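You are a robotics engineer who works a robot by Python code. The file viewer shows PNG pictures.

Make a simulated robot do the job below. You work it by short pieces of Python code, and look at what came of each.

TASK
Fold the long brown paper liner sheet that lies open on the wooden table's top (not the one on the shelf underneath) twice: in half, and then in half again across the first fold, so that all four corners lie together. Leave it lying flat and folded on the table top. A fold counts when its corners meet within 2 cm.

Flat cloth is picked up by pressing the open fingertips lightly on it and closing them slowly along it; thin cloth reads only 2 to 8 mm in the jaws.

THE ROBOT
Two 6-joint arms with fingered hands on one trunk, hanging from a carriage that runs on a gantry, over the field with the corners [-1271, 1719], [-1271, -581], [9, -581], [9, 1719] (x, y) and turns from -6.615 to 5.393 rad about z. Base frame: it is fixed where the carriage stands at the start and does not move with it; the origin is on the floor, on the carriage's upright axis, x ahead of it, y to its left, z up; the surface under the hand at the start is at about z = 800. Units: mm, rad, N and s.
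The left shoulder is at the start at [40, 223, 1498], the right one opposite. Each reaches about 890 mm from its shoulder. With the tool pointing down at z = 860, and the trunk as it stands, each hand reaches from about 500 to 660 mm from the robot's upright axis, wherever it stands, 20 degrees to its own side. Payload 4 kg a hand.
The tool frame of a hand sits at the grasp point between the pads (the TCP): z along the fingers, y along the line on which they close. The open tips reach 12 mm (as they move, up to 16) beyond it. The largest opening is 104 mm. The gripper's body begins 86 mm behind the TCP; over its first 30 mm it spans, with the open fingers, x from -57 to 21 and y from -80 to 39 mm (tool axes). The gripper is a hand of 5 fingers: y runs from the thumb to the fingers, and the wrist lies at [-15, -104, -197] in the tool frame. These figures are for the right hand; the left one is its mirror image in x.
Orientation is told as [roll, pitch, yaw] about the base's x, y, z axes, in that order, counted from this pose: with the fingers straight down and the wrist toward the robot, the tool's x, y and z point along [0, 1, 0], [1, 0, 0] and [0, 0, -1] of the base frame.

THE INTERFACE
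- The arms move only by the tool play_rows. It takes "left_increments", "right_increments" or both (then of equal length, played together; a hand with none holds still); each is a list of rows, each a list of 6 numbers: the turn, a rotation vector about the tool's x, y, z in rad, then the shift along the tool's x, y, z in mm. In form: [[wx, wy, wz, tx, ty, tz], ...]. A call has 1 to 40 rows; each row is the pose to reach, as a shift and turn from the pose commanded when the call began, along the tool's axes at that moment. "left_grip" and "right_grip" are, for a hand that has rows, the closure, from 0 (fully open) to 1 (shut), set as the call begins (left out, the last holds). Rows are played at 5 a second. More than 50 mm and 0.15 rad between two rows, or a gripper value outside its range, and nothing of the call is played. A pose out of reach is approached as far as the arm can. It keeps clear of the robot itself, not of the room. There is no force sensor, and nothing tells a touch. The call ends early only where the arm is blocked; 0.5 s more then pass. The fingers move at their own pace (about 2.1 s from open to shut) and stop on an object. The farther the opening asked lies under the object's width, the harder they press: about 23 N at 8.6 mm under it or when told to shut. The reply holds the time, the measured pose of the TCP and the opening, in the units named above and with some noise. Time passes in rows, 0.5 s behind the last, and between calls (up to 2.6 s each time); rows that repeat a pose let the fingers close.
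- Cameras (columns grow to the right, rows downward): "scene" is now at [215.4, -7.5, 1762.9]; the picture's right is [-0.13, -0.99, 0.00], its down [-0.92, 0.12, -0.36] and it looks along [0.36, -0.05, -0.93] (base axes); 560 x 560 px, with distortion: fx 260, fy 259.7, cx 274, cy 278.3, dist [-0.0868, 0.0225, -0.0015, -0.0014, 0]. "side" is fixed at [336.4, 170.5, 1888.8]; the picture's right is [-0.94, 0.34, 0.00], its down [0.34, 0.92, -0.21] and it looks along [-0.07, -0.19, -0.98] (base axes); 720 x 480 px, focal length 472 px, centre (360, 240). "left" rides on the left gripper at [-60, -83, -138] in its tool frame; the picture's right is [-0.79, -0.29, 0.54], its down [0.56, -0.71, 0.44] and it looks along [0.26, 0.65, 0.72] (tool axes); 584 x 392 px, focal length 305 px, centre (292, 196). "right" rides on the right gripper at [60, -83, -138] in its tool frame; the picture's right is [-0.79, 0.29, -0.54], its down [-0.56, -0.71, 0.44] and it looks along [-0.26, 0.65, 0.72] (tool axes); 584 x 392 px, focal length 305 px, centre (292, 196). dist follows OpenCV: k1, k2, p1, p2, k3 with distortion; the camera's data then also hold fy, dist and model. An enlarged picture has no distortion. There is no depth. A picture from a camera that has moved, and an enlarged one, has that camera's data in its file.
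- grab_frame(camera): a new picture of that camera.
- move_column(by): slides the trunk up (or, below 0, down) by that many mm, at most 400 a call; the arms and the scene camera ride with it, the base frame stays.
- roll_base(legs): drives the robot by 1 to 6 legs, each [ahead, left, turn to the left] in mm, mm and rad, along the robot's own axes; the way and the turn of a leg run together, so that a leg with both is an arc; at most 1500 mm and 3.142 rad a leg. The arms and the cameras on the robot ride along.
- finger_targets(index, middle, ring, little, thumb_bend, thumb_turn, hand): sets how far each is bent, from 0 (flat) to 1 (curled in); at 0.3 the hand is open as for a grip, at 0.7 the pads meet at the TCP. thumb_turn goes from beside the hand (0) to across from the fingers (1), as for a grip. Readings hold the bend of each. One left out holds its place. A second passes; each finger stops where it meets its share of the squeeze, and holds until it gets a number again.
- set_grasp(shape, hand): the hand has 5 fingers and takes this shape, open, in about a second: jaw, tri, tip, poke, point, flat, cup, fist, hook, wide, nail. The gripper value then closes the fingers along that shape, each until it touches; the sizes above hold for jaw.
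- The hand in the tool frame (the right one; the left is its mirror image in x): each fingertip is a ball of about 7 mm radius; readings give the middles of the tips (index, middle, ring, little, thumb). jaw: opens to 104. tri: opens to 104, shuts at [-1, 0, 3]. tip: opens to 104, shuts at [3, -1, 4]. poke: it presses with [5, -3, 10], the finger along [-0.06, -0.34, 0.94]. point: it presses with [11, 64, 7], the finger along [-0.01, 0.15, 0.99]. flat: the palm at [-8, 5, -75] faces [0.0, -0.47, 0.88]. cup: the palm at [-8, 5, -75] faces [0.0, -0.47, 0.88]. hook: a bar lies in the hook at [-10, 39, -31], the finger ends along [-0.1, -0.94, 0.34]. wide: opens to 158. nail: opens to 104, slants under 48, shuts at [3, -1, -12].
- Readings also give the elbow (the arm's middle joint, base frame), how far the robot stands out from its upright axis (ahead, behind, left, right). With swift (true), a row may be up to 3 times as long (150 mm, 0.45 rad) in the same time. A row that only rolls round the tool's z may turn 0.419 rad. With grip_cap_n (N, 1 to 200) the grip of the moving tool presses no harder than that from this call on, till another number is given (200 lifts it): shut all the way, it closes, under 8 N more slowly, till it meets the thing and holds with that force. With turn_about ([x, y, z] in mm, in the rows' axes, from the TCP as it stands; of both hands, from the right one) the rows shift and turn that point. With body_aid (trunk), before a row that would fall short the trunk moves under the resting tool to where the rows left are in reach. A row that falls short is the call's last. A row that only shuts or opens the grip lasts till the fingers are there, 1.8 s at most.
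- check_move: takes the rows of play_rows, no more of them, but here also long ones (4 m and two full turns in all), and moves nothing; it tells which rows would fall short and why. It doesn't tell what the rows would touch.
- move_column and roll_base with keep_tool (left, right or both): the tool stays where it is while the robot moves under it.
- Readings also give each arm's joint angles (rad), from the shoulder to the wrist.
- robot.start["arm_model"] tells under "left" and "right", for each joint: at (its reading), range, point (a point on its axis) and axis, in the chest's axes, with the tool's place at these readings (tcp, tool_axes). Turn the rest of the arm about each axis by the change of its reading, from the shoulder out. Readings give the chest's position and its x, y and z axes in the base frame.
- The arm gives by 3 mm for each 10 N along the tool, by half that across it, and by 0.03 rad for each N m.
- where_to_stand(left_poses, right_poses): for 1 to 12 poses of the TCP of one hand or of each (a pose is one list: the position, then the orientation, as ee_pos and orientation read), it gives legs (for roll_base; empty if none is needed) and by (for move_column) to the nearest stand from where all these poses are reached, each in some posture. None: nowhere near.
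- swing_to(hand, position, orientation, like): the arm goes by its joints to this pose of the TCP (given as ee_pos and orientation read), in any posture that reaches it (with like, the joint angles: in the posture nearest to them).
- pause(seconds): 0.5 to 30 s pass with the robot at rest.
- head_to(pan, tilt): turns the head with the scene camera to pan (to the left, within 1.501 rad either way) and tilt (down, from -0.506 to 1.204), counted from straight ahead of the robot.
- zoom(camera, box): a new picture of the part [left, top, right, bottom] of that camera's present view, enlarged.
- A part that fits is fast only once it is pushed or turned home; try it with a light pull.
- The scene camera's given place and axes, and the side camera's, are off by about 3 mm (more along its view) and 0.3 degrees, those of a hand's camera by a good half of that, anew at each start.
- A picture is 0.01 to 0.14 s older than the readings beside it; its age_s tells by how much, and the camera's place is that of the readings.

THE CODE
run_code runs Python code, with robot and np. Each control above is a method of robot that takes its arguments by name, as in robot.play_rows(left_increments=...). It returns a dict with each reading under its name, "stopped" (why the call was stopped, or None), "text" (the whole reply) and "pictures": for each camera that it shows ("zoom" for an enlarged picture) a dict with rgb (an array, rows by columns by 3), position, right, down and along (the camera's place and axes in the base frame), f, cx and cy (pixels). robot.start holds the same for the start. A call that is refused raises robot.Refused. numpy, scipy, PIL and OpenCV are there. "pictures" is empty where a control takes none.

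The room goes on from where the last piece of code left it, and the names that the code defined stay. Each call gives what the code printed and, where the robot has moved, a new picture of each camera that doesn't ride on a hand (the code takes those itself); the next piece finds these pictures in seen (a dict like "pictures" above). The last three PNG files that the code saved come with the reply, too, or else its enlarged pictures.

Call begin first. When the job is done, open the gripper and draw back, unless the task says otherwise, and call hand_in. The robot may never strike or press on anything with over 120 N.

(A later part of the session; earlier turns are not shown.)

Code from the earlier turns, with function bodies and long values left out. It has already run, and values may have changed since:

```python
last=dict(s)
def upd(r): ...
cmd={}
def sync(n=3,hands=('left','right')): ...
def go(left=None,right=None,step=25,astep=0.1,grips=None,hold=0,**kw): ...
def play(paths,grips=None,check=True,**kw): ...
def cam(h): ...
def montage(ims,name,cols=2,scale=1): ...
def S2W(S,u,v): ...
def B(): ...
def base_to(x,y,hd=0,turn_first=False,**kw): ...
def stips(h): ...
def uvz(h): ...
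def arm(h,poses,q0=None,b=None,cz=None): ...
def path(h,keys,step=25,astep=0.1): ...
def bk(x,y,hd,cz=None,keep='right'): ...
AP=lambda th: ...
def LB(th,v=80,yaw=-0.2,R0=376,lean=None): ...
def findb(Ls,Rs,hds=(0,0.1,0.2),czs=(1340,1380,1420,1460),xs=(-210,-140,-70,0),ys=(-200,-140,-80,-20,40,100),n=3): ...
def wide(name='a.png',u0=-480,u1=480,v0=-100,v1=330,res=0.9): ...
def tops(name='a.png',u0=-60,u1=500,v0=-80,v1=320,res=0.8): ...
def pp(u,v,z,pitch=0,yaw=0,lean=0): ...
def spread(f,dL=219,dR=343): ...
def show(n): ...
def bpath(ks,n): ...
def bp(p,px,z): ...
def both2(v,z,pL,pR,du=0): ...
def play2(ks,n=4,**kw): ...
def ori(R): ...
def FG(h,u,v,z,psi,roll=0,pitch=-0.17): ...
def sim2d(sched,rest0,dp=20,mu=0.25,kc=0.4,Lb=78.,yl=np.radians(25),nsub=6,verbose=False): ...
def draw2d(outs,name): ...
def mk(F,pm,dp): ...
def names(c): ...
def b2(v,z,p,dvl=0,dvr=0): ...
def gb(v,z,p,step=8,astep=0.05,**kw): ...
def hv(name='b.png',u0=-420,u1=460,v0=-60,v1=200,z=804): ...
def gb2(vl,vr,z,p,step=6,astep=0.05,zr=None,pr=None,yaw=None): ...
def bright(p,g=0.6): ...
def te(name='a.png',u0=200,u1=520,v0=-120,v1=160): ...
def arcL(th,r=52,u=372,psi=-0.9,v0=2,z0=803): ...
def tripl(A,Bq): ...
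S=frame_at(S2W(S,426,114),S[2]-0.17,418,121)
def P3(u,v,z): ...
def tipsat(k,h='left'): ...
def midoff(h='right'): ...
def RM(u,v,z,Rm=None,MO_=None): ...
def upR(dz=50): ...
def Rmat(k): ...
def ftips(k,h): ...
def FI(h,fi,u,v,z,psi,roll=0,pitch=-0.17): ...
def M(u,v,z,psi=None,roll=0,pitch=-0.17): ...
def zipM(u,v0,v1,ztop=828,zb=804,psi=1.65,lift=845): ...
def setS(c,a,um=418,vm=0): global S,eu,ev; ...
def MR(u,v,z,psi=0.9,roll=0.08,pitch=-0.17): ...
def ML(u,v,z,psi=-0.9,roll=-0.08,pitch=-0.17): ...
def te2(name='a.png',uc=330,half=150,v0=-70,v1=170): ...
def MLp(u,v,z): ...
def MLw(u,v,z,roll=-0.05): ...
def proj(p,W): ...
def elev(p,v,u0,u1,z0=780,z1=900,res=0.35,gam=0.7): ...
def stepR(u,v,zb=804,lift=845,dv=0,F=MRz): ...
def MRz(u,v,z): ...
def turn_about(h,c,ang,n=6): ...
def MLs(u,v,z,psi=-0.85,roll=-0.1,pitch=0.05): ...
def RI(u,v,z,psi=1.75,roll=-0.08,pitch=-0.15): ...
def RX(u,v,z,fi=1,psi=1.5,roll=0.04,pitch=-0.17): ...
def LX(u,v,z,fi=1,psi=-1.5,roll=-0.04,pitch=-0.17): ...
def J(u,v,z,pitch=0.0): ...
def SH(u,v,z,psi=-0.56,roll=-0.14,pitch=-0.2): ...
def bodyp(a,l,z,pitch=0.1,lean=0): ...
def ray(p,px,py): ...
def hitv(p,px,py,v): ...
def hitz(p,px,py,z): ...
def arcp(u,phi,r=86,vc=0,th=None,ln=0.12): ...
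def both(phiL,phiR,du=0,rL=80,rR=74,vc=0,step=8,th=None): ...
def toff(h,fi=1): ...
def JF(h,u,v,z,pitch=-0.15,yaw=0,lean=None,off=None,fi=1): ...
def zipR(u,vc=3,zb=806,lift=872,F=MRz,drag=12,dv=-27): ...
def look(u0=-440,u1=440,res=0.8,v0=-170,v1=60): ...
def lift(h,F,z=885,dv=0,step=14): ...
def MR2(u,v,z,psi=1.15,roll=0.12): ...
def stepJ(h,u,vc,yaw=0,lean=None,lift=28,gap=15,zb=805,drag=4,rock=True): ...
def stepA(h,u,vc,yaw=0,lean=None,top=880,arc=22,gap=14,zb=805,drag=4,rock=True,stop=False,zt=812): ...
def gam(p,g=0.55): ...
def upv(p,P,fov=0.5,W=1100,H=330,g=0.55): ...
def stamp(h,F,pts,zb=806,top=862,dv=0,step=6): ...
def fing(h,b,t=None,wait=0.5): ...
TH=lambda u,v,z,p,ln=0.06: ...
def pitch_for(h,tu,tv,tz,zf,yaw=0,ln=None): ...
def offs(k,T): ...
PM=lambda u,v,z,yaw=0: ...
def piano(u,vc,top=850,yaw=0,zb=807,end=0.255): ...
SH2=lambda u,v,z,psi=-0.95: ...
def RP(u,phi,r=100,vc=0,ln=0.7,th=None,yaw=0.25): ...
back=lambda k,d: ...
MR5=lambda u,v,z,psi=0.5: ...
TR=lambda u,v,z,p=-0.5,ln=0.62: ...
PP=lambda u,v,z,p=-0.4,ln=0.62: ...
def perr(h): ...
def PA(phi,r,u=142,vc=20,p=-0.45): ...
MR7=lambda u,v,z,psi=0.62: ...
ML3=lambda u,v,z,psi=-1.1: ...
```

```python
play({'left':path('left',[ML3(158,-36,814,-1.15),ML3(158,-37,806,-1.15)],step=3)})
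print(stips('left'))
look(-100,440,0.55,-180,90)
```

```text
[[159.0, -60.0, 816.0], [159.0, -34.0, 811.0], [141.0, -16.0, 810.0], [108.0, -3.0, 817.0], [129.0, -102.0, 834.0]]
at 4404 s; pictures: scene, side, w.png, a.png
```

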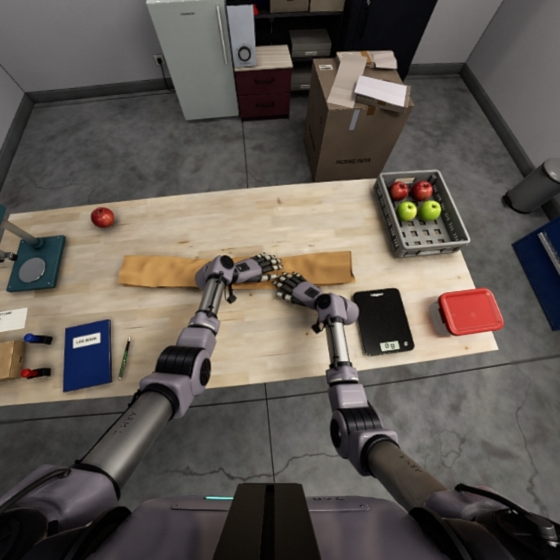

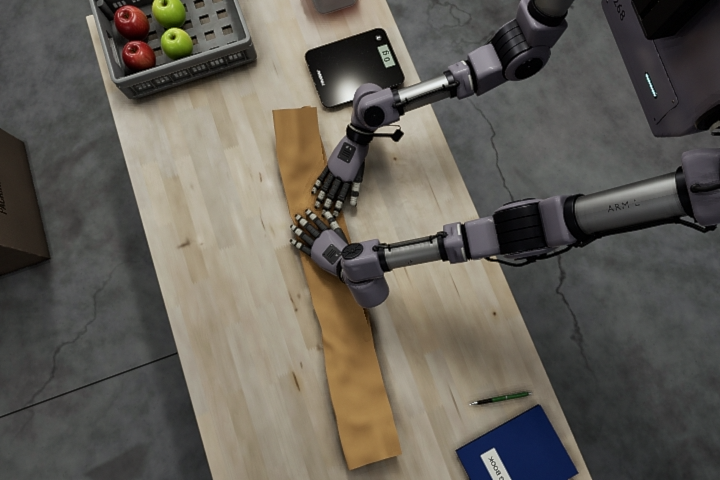

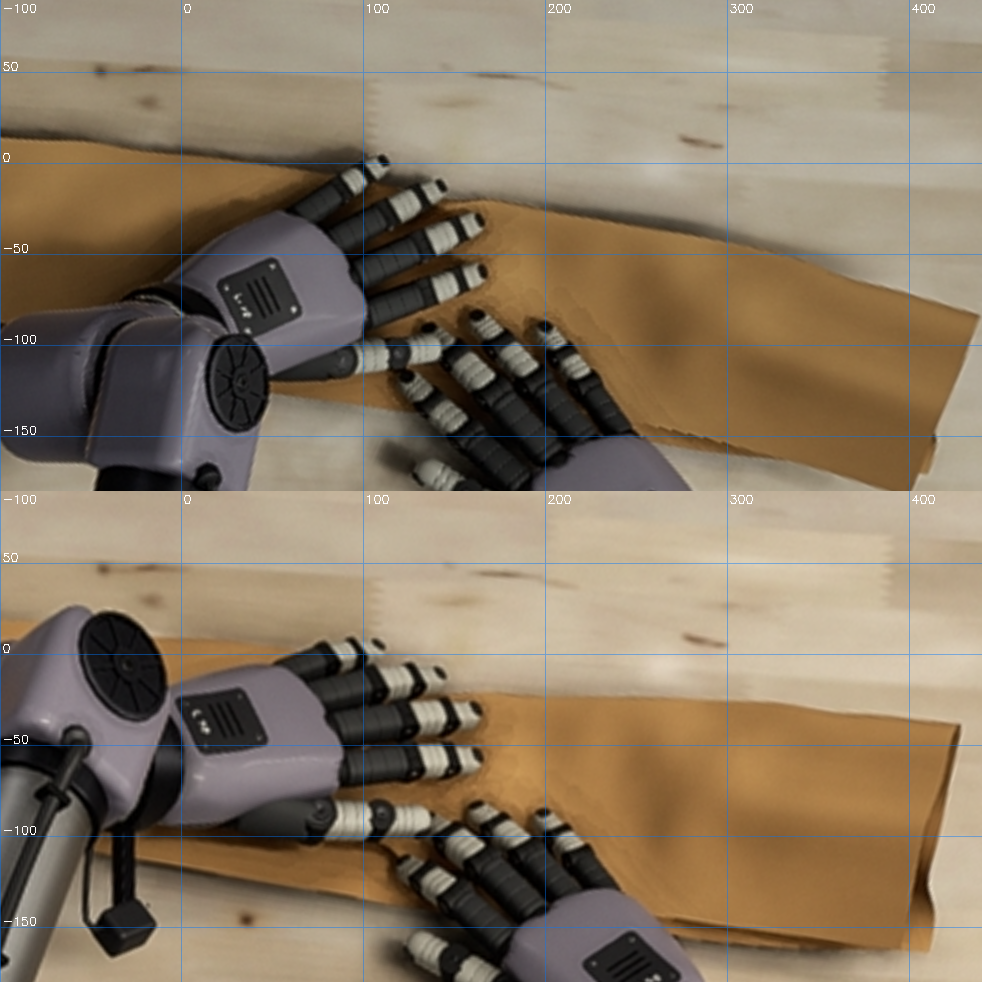

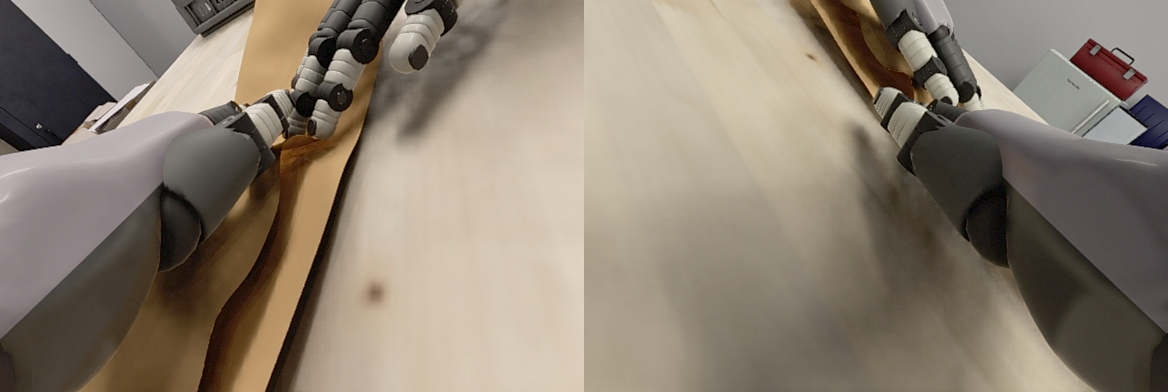

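```python
play({'right':path('right',[MR7(150,-104,812),MR7(185,-130,830),MR7(240,-170,900)],step=8)})
look(-100,440,0.55,-200,70)
```

```text
at 4412 s; pictures: scene, side, w.png, a.png
```

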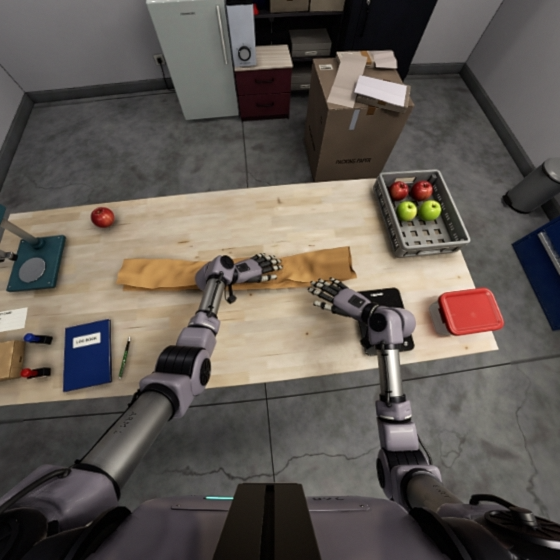

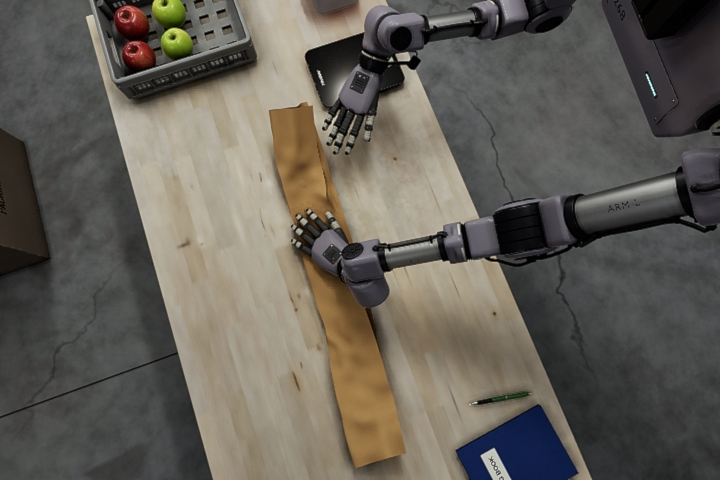

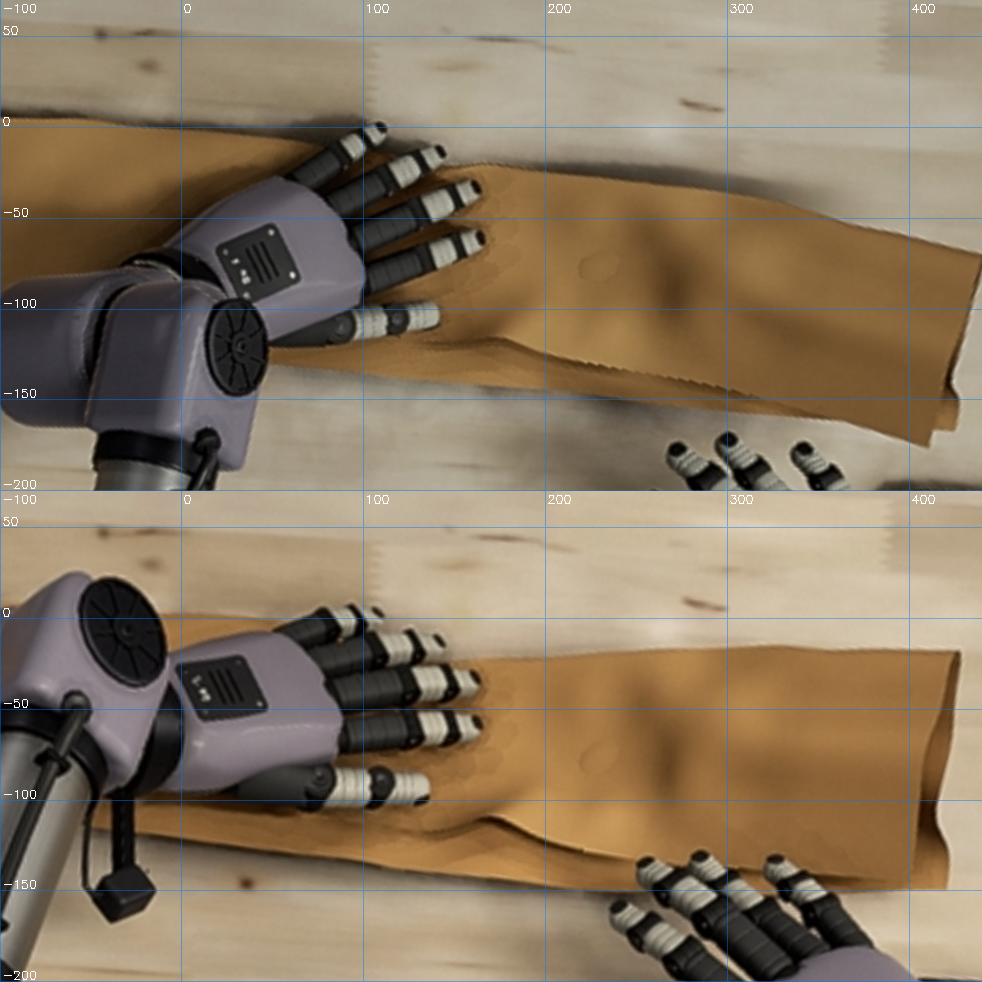

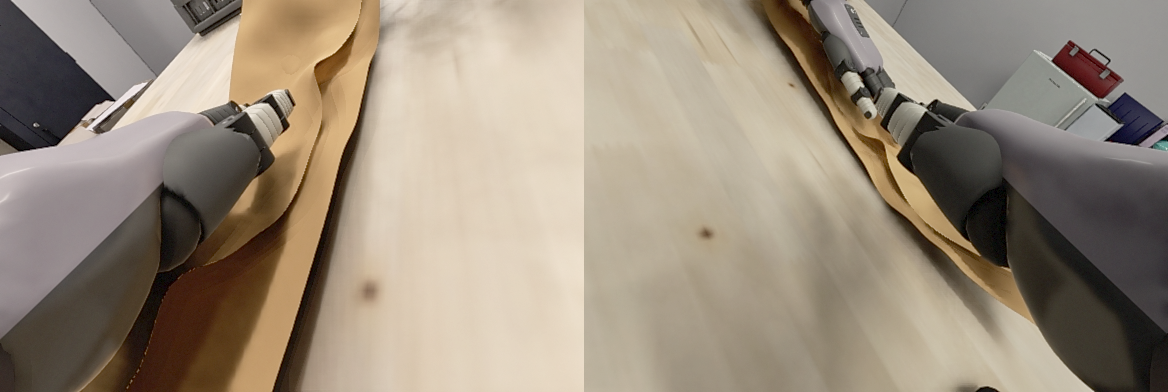

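```python
print(S,B(),uvz('left'),uvz('right'))
wide('a.png',-480,480,-260,140)
p=robot.grab_frame(camera='scene')['pictures']['scene']; p2=robot.grab_frame(camera='side')['pictures']['side']
montage([p['rgb'],p2['rgb']],'b.png',cols=2)
```

```text
[402.436   9.587   0.06 ] [-237.2, -62.8, -0.11] [ 71.2 -91.7 769.5] [ 285.6 -260.8  860.8]
at 4412 s; pictures: a.png, b.png
```

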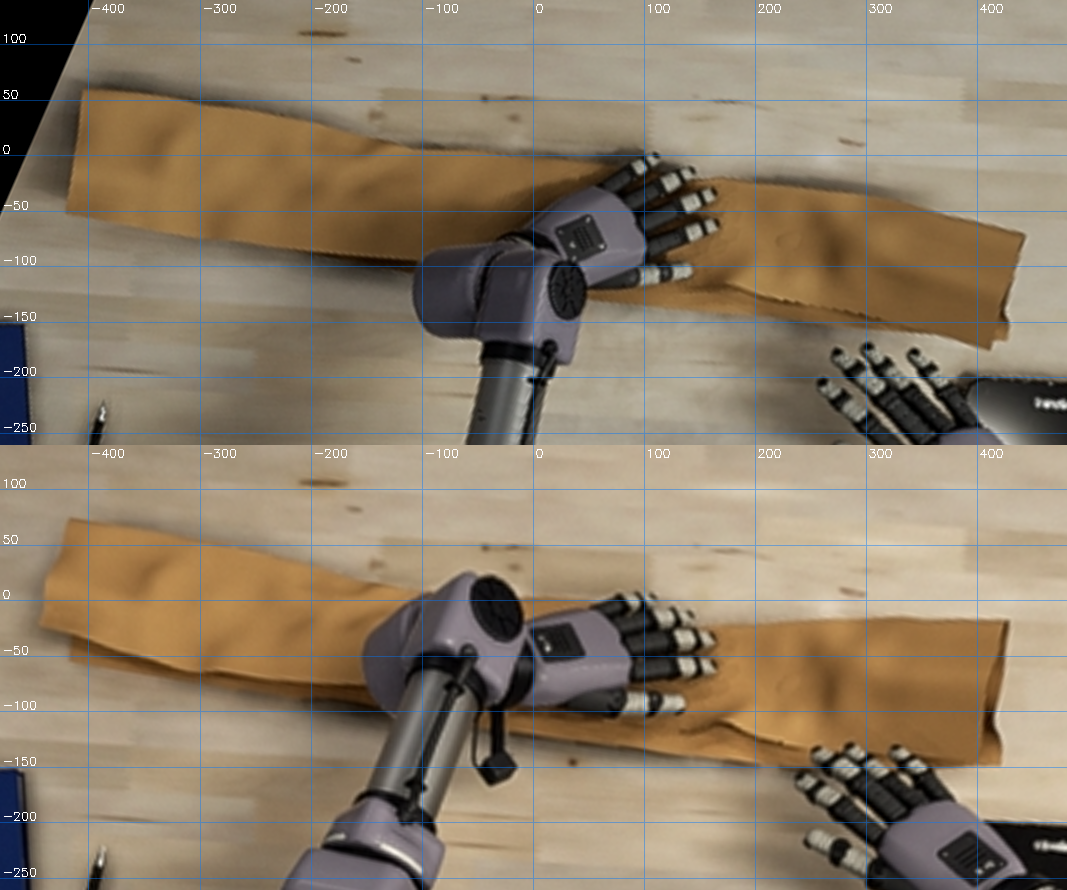

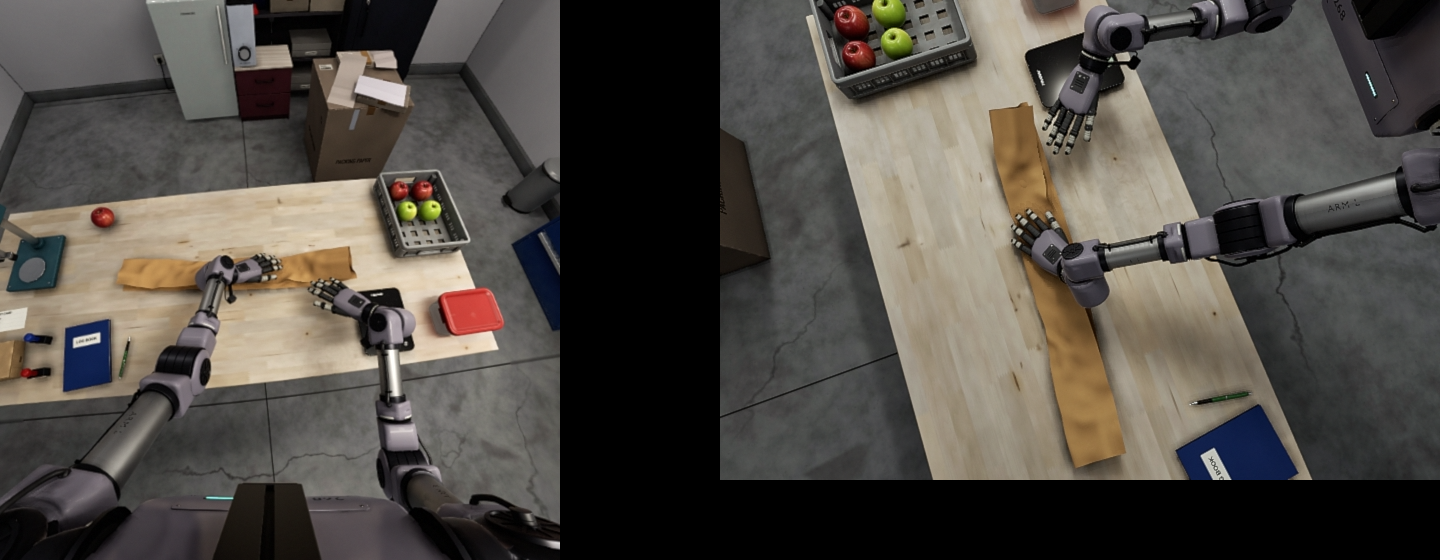

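```python
F=lambda u,v,z: ML3(u,v,z,-1.15)
lift('left',F,z=900)
play({'left':path('left',[ML3(60,-170,930,-0.9)],step=20)})
look(-480,480,0.9,-230,110)
```

```text
at 4417 s; pictures: scene, side, w.png, a.png
```

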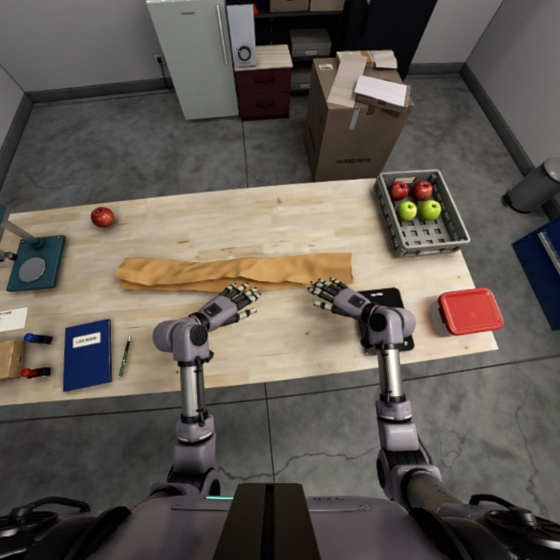

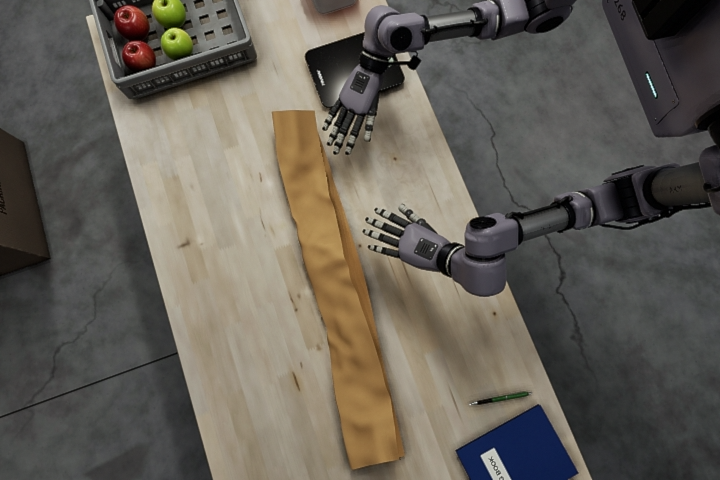

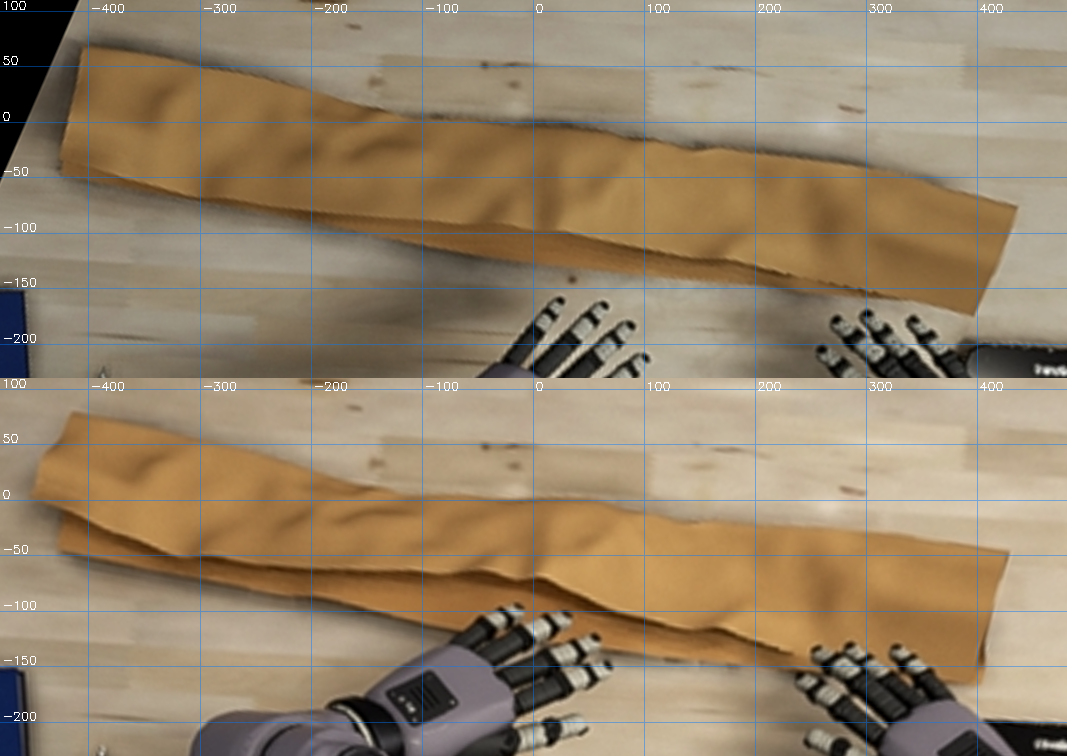

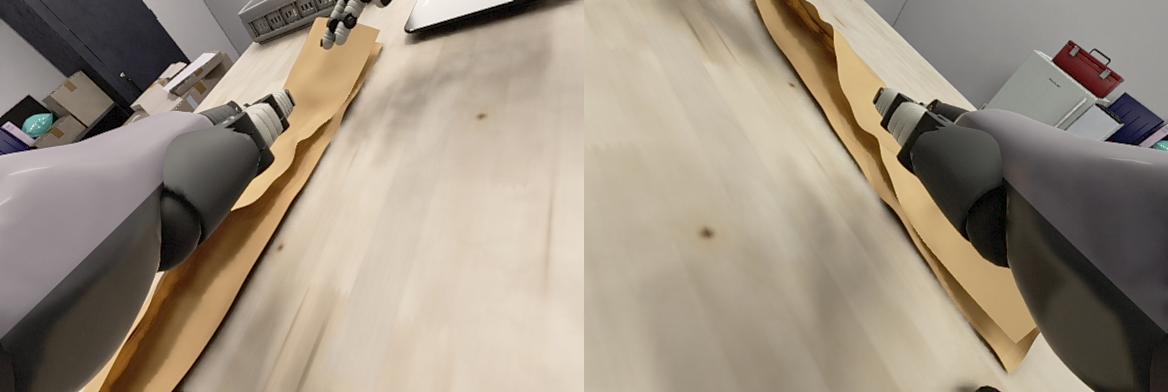

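```python
setS(S2W(S,0,-4),0.06-0.15,0,0)
print(S)
play({'left':path('left',[ML3(-100,-260,930,-0.6)],step=20),'right':None} if False else {'left':path('left',[ML3(-100,-240,930,-0.7)],step=20)})
wide('w.png',-220,260,-170,50,res=0.45)
pr=cam('right'); pl=cam('left')
montage([upv(pr,np.r_[S2W(S,0,-60),830],0.55,1100,400),upv(pl,np.r_[S2W(S,120,-60),830],0.6,1100,400)],'a.png',cols=1)
```

```text
[398.443   9.347  -0.09 ]
at 4420 s; pictures: scene, side, w.png, a.png
```

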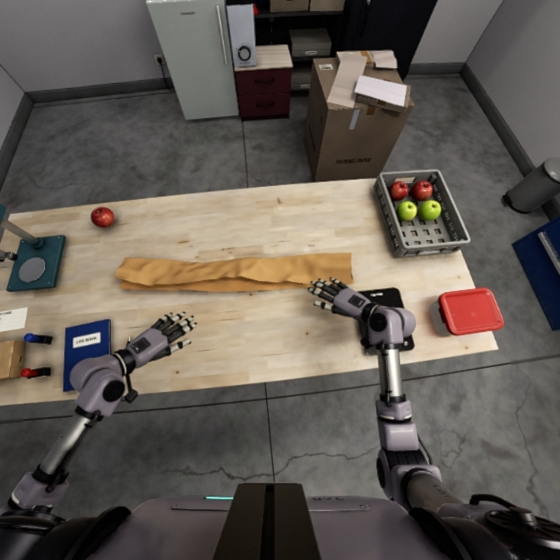

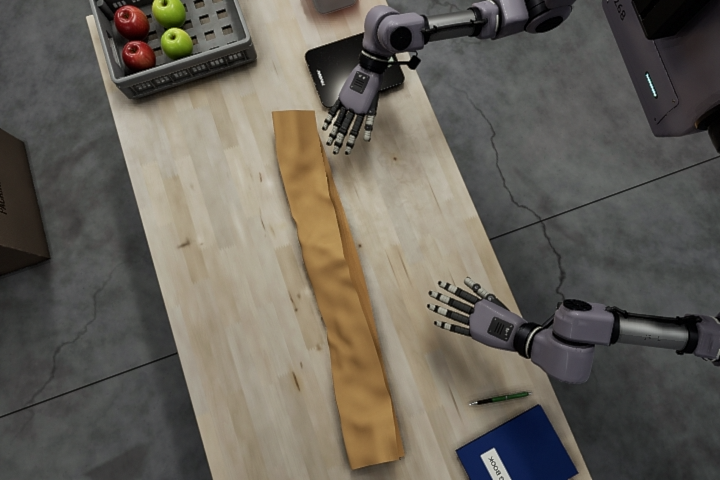

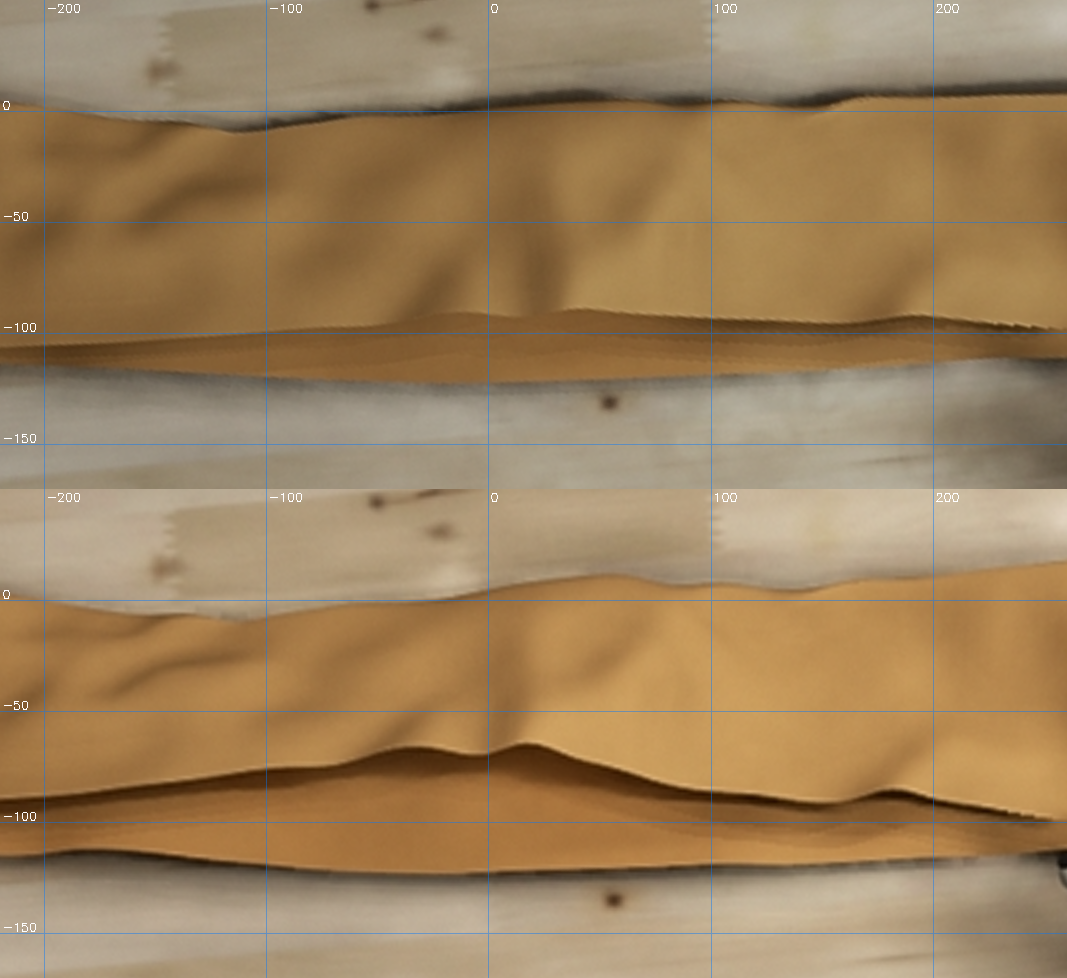

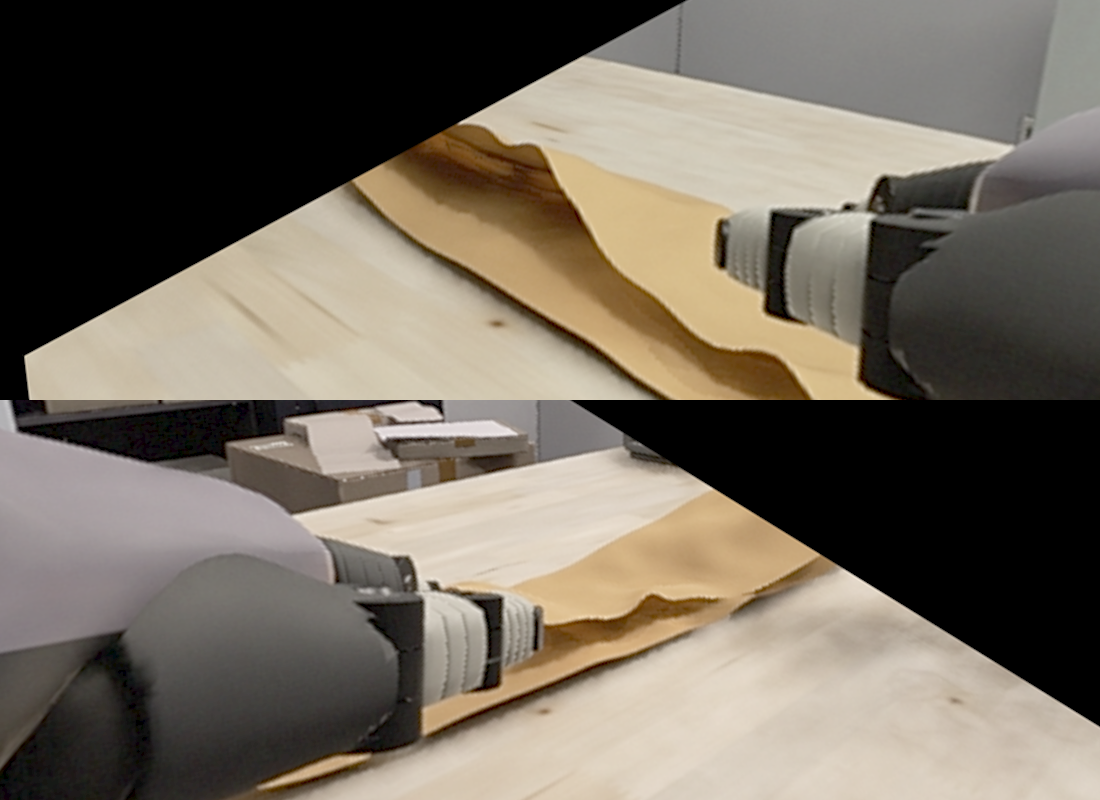

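```python
Rs=[MR7(75,-75,880,0.62),MR7(75,-104,807,0.62)]
Ls=[ML3(45,-10,806,-1.1),ML3(45,-10,862,-1.1),ML3(10,-12,806,-1.1),ML3(85,-10,806,-1.1)]
print(ftips(Rs[1],'right').round(0)); print(ftips(Ls[0],'left').round(0)); print(ftips(Ls[3],'left').round(0))
b=findb(Ls,Rs,hds=(-0.2,-0.1,0,0.1),czs=(1360,1400,1440),xs=(-280,-230,-180,-130),ys=(-80,-40,0,40,80),n=4)
```

```text
[[  62. -127.  812.]
 [  75. -104.  807.]
 [ 100.  -98.  806.]
 [ 136. -104.  810.]
 [  69. -175.  830.]]
[[ 46. -36. 811.]
 [ 45. -10. 806.]
 [ 25.   7. 806.]
 [ -9.  18. 811.]
 [ 18. -76. 830.]]
[[ 86. -36. 811.]
 [ 85. -10. 806.]
 [ 65.   7. 806.]
 [ 31.  18. 811.]
 [ 58. -76. 830.]]
(-0.03, -0.2, 1440, -180, 80, [0.0, 0.12, 0.25, -0.15, 0.62, 1121.61, -0.83], [0.0, 0.33, 0.26, -0.15, 1.36, 1096.49, -0.84])
(-0.06, -0.2, 1400, -180, 80, [0.0, 0.27, 0.23, -0.18, 0.97, 1076.91, -0.99], [0.0, 0.38, 0.23, -0.17, 1.54, 1057.57, -0.93])
(-0.07, -0.2, 1400, -230, 80, [0.0, 0.08, 0.27, -0.13, 0.53, 1100.82, -0.86], [0.0, 0.37, 0.23, -0.18, 1.39, 1059.75, -0.91])
(-0.07, -0.2, 1440, -130, 80, [0.0, 0.27, 0.21, -0.19, 0.97, 1106.14, -0.92], [0.0, 0.34, 0.27, -0.13, 1.49, 1098.54, -0.84])
at 4420 s; pictures: none, as the robot has not moved
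```

```python
play({'right':path('right',[MR7(260,-140,930,0.7)],step=20)})
base_to(-195,80,-0.2); print(B(),last['stopped'])
r=robot.move_column(by=1420-last['chest position'][2]); upd(r); sync()
RC=lambda u,v,z: MR7(u,v,z,0.72)
play({'left':path('left',[ML3(-80,-120,930,-1.1)],step=20)})
play({'right':path('right',[RC(70,-60,900)],step=20)})
print(stips('right'),stips('left'))
look(-300,300,0.6,-190,60)
```

```text
[-196.5, 81.7, -0.205] None
[[58.0, -84.0, 907.0], [69.0, -60.0, 901.0], [95.0, -52.0, 895.0], [129.0, -53.0, 903.0], [69.0, -131.0, 925.0]] [[-79.0, -145.0, 937.0], [-82.0, -122.0, 926.0], [-99.0, -102.0, 930.0], [-133.0, -92.0, 936.0], [-106.0, -188.0, 955.0]]
at 4431 s; pictures: scene, side, w.png, a.png
```

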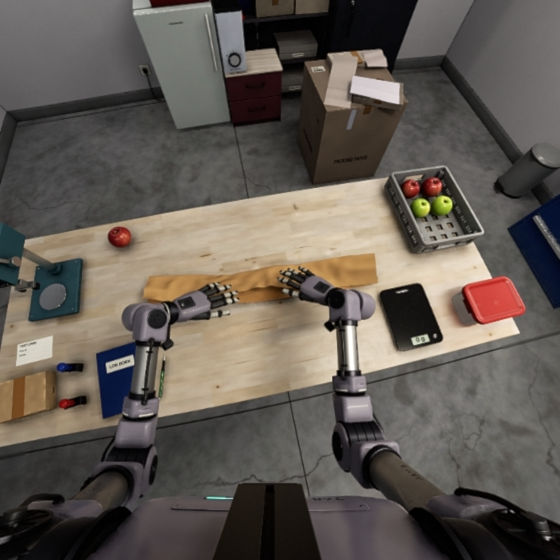

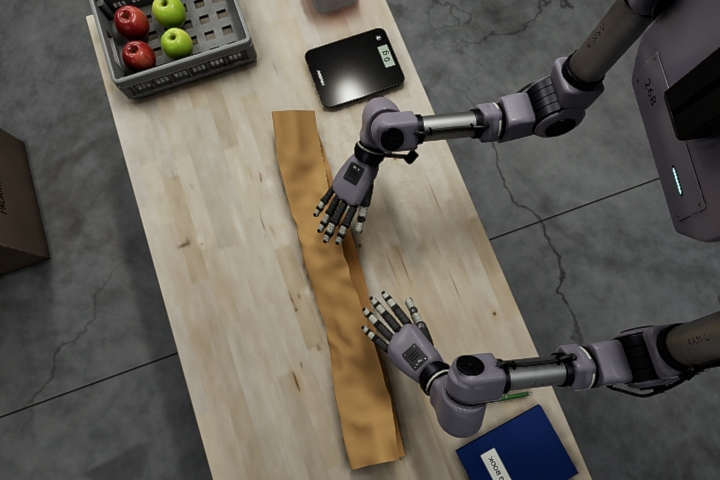

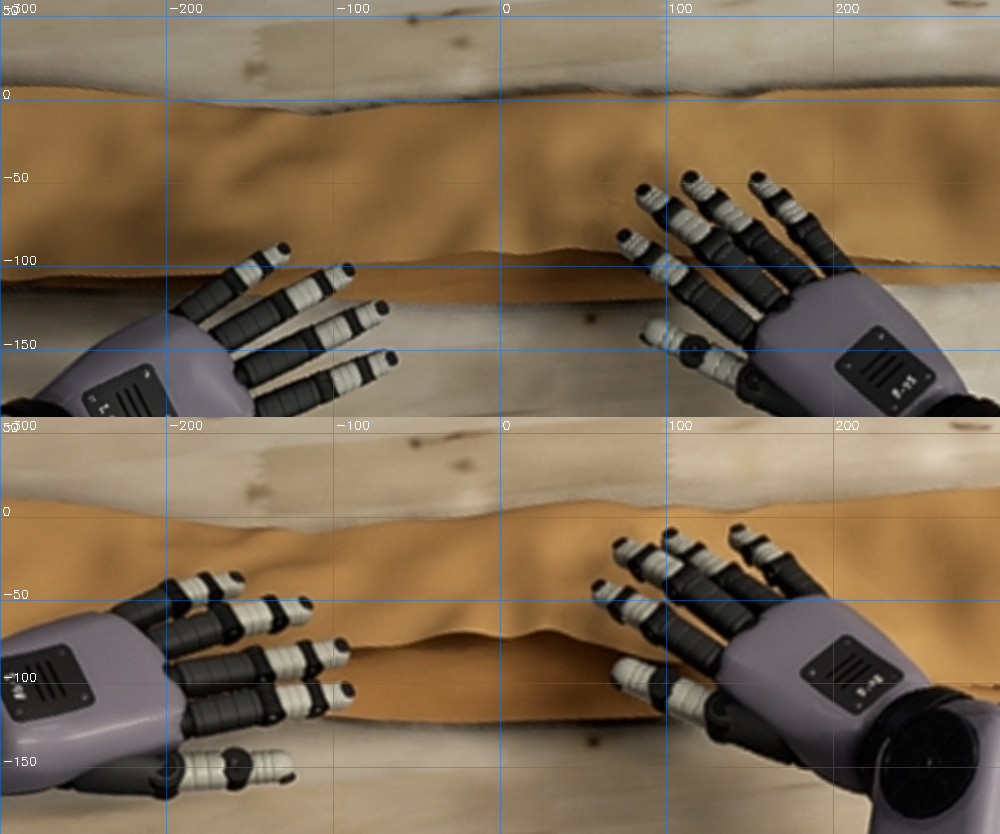

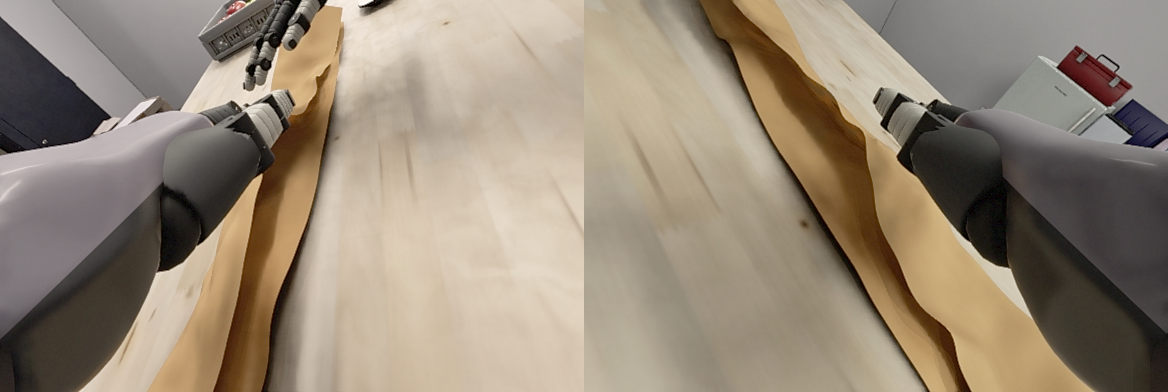

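```python
play({'right':path('right',[RC(58,-68,885),RC(58,-74,862),RC(58,-86,835),RC(58,-94,815),RC(58,-95,807)],step=6)})
print(stips('right'))
look(-300,300,0.6,-190,60)
```

```text
[[47.0, -119.0, 815.0], [58.0, -95.0, 809.0], [84.0, -85.0, 808.0], [119.0, -88.0, 811.0], [58.0, -166.0, 832.0]]
at 4436 s; pictures: scene, side, w.png, a.png
```

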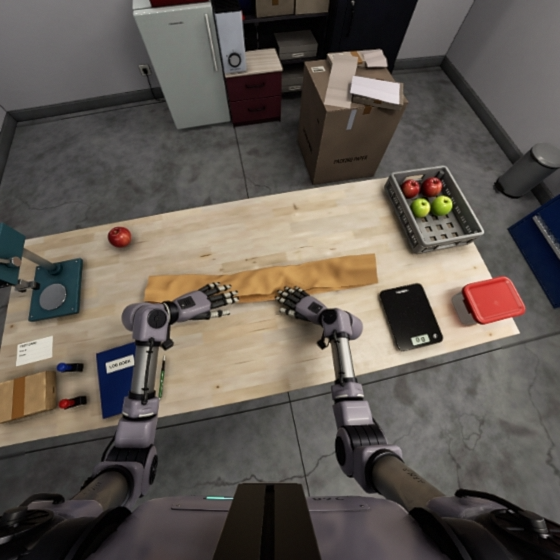

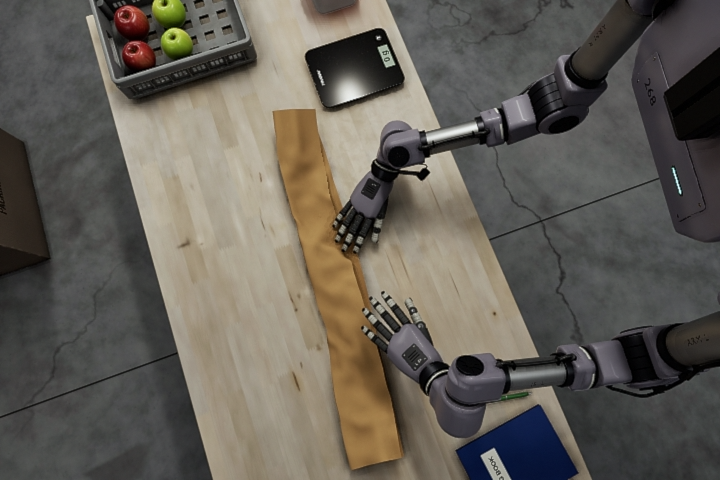

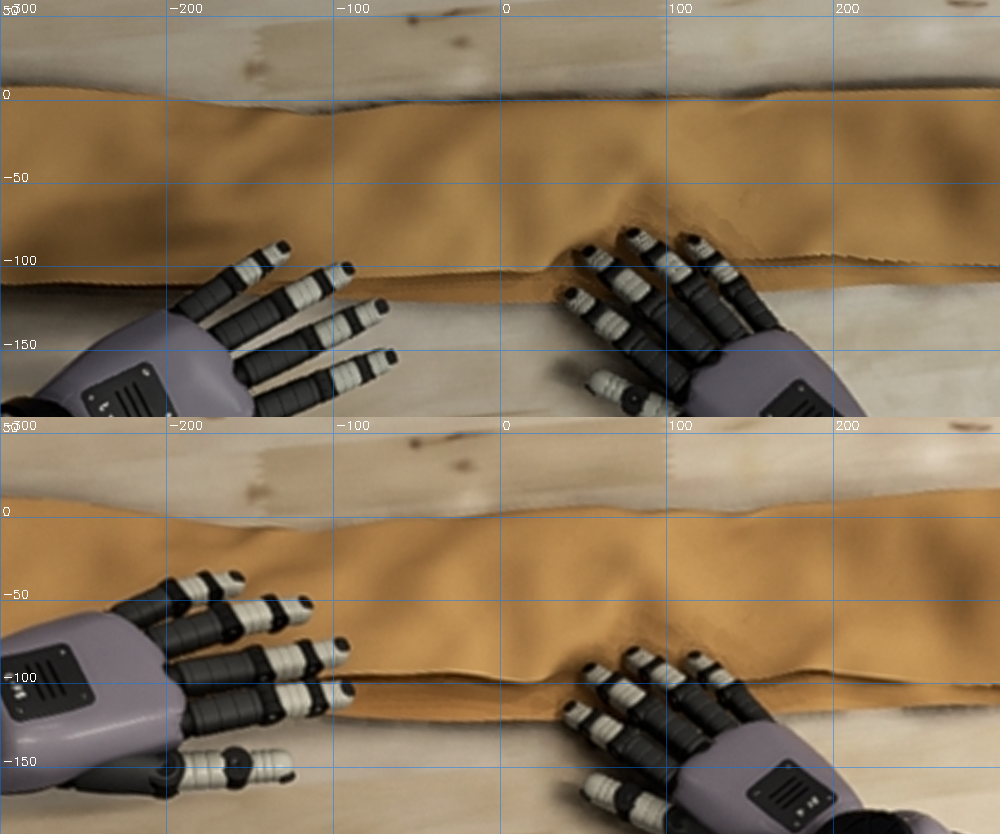

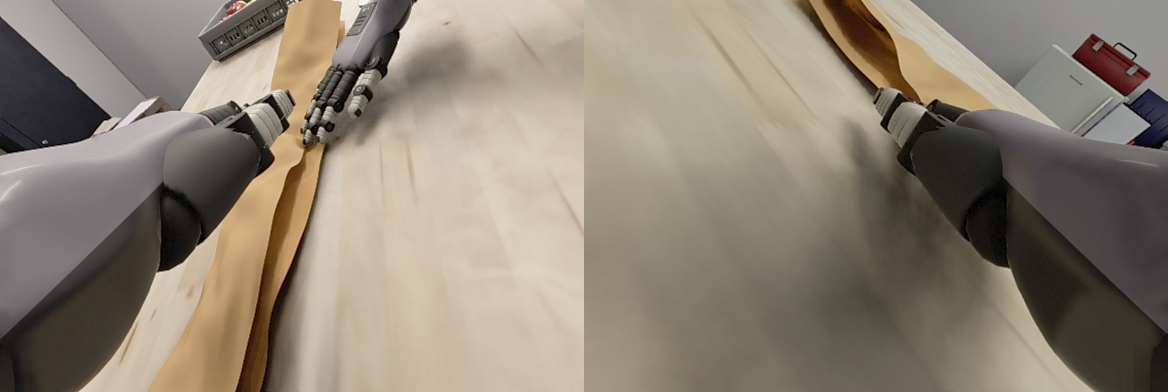

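```python
F=lambda u,v,z: ML3(u,v,z,-1.1)
play({'left':path('left',[F(-30,0,900)],step=20)})
print(stamp('left',F,[(-15,-12),(20,-10),(52,-9)],zb=807,top=852,dv=12))
look(-300,300,0.6,-190,60)
```

```text
[[813, 815, 807, 812], [816, 813, 810, 815], [815, 810, 809, 814]]
at 4454 s; pictures: scene, side, w.png, a.png
```

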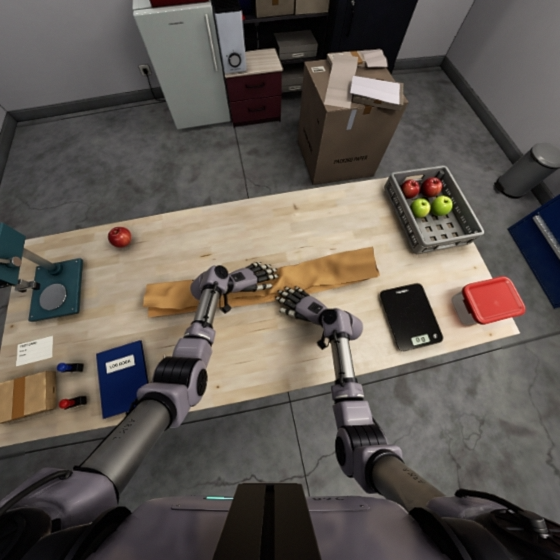

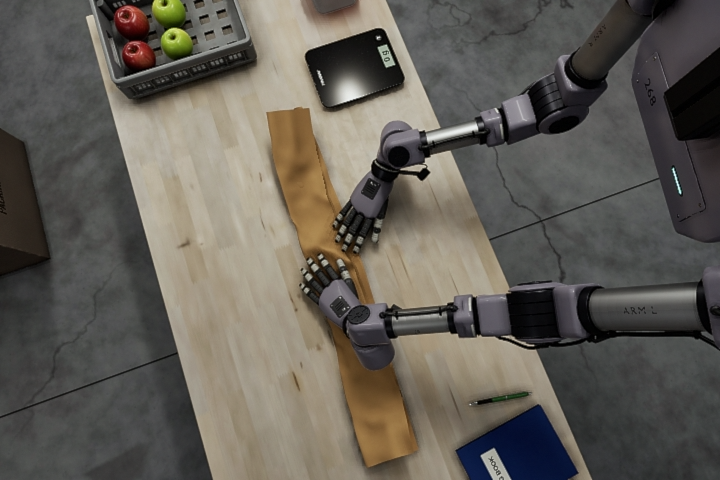

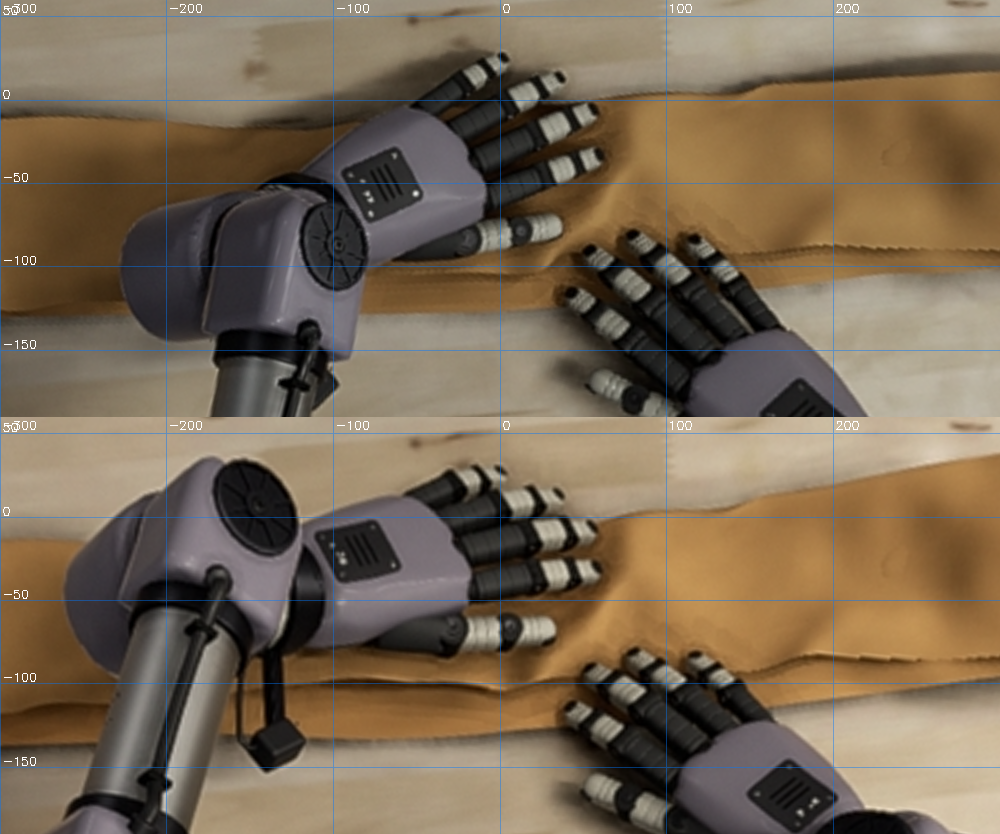

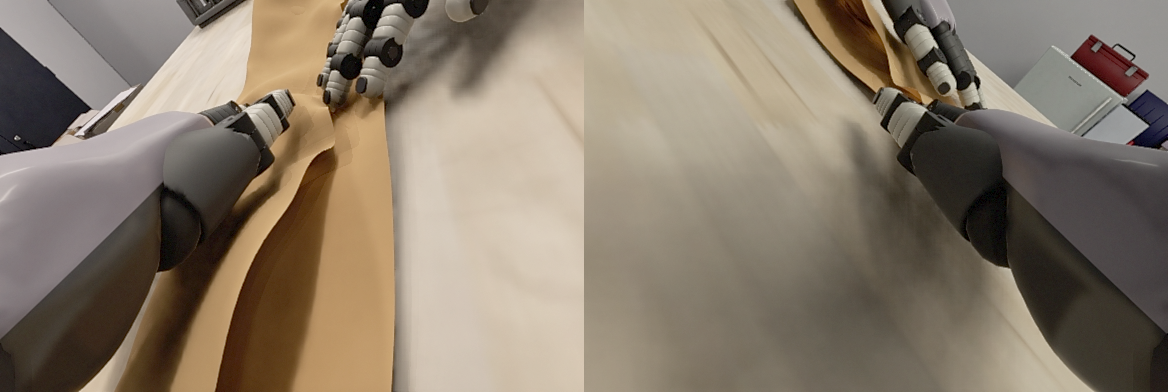

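```python
lift('left',F,z=890)
play({'left':path('left',[ML3(-120,-220,930,-0.8)],step=22)})
lift('right',RC,z=890)
play({'right':path('right',[RC(200,-210,920)],step=22)})
look(-480,480,0.9,-200,110)
```

```text
at 4468 s; pictures: scene, side, w.png, a.png
```

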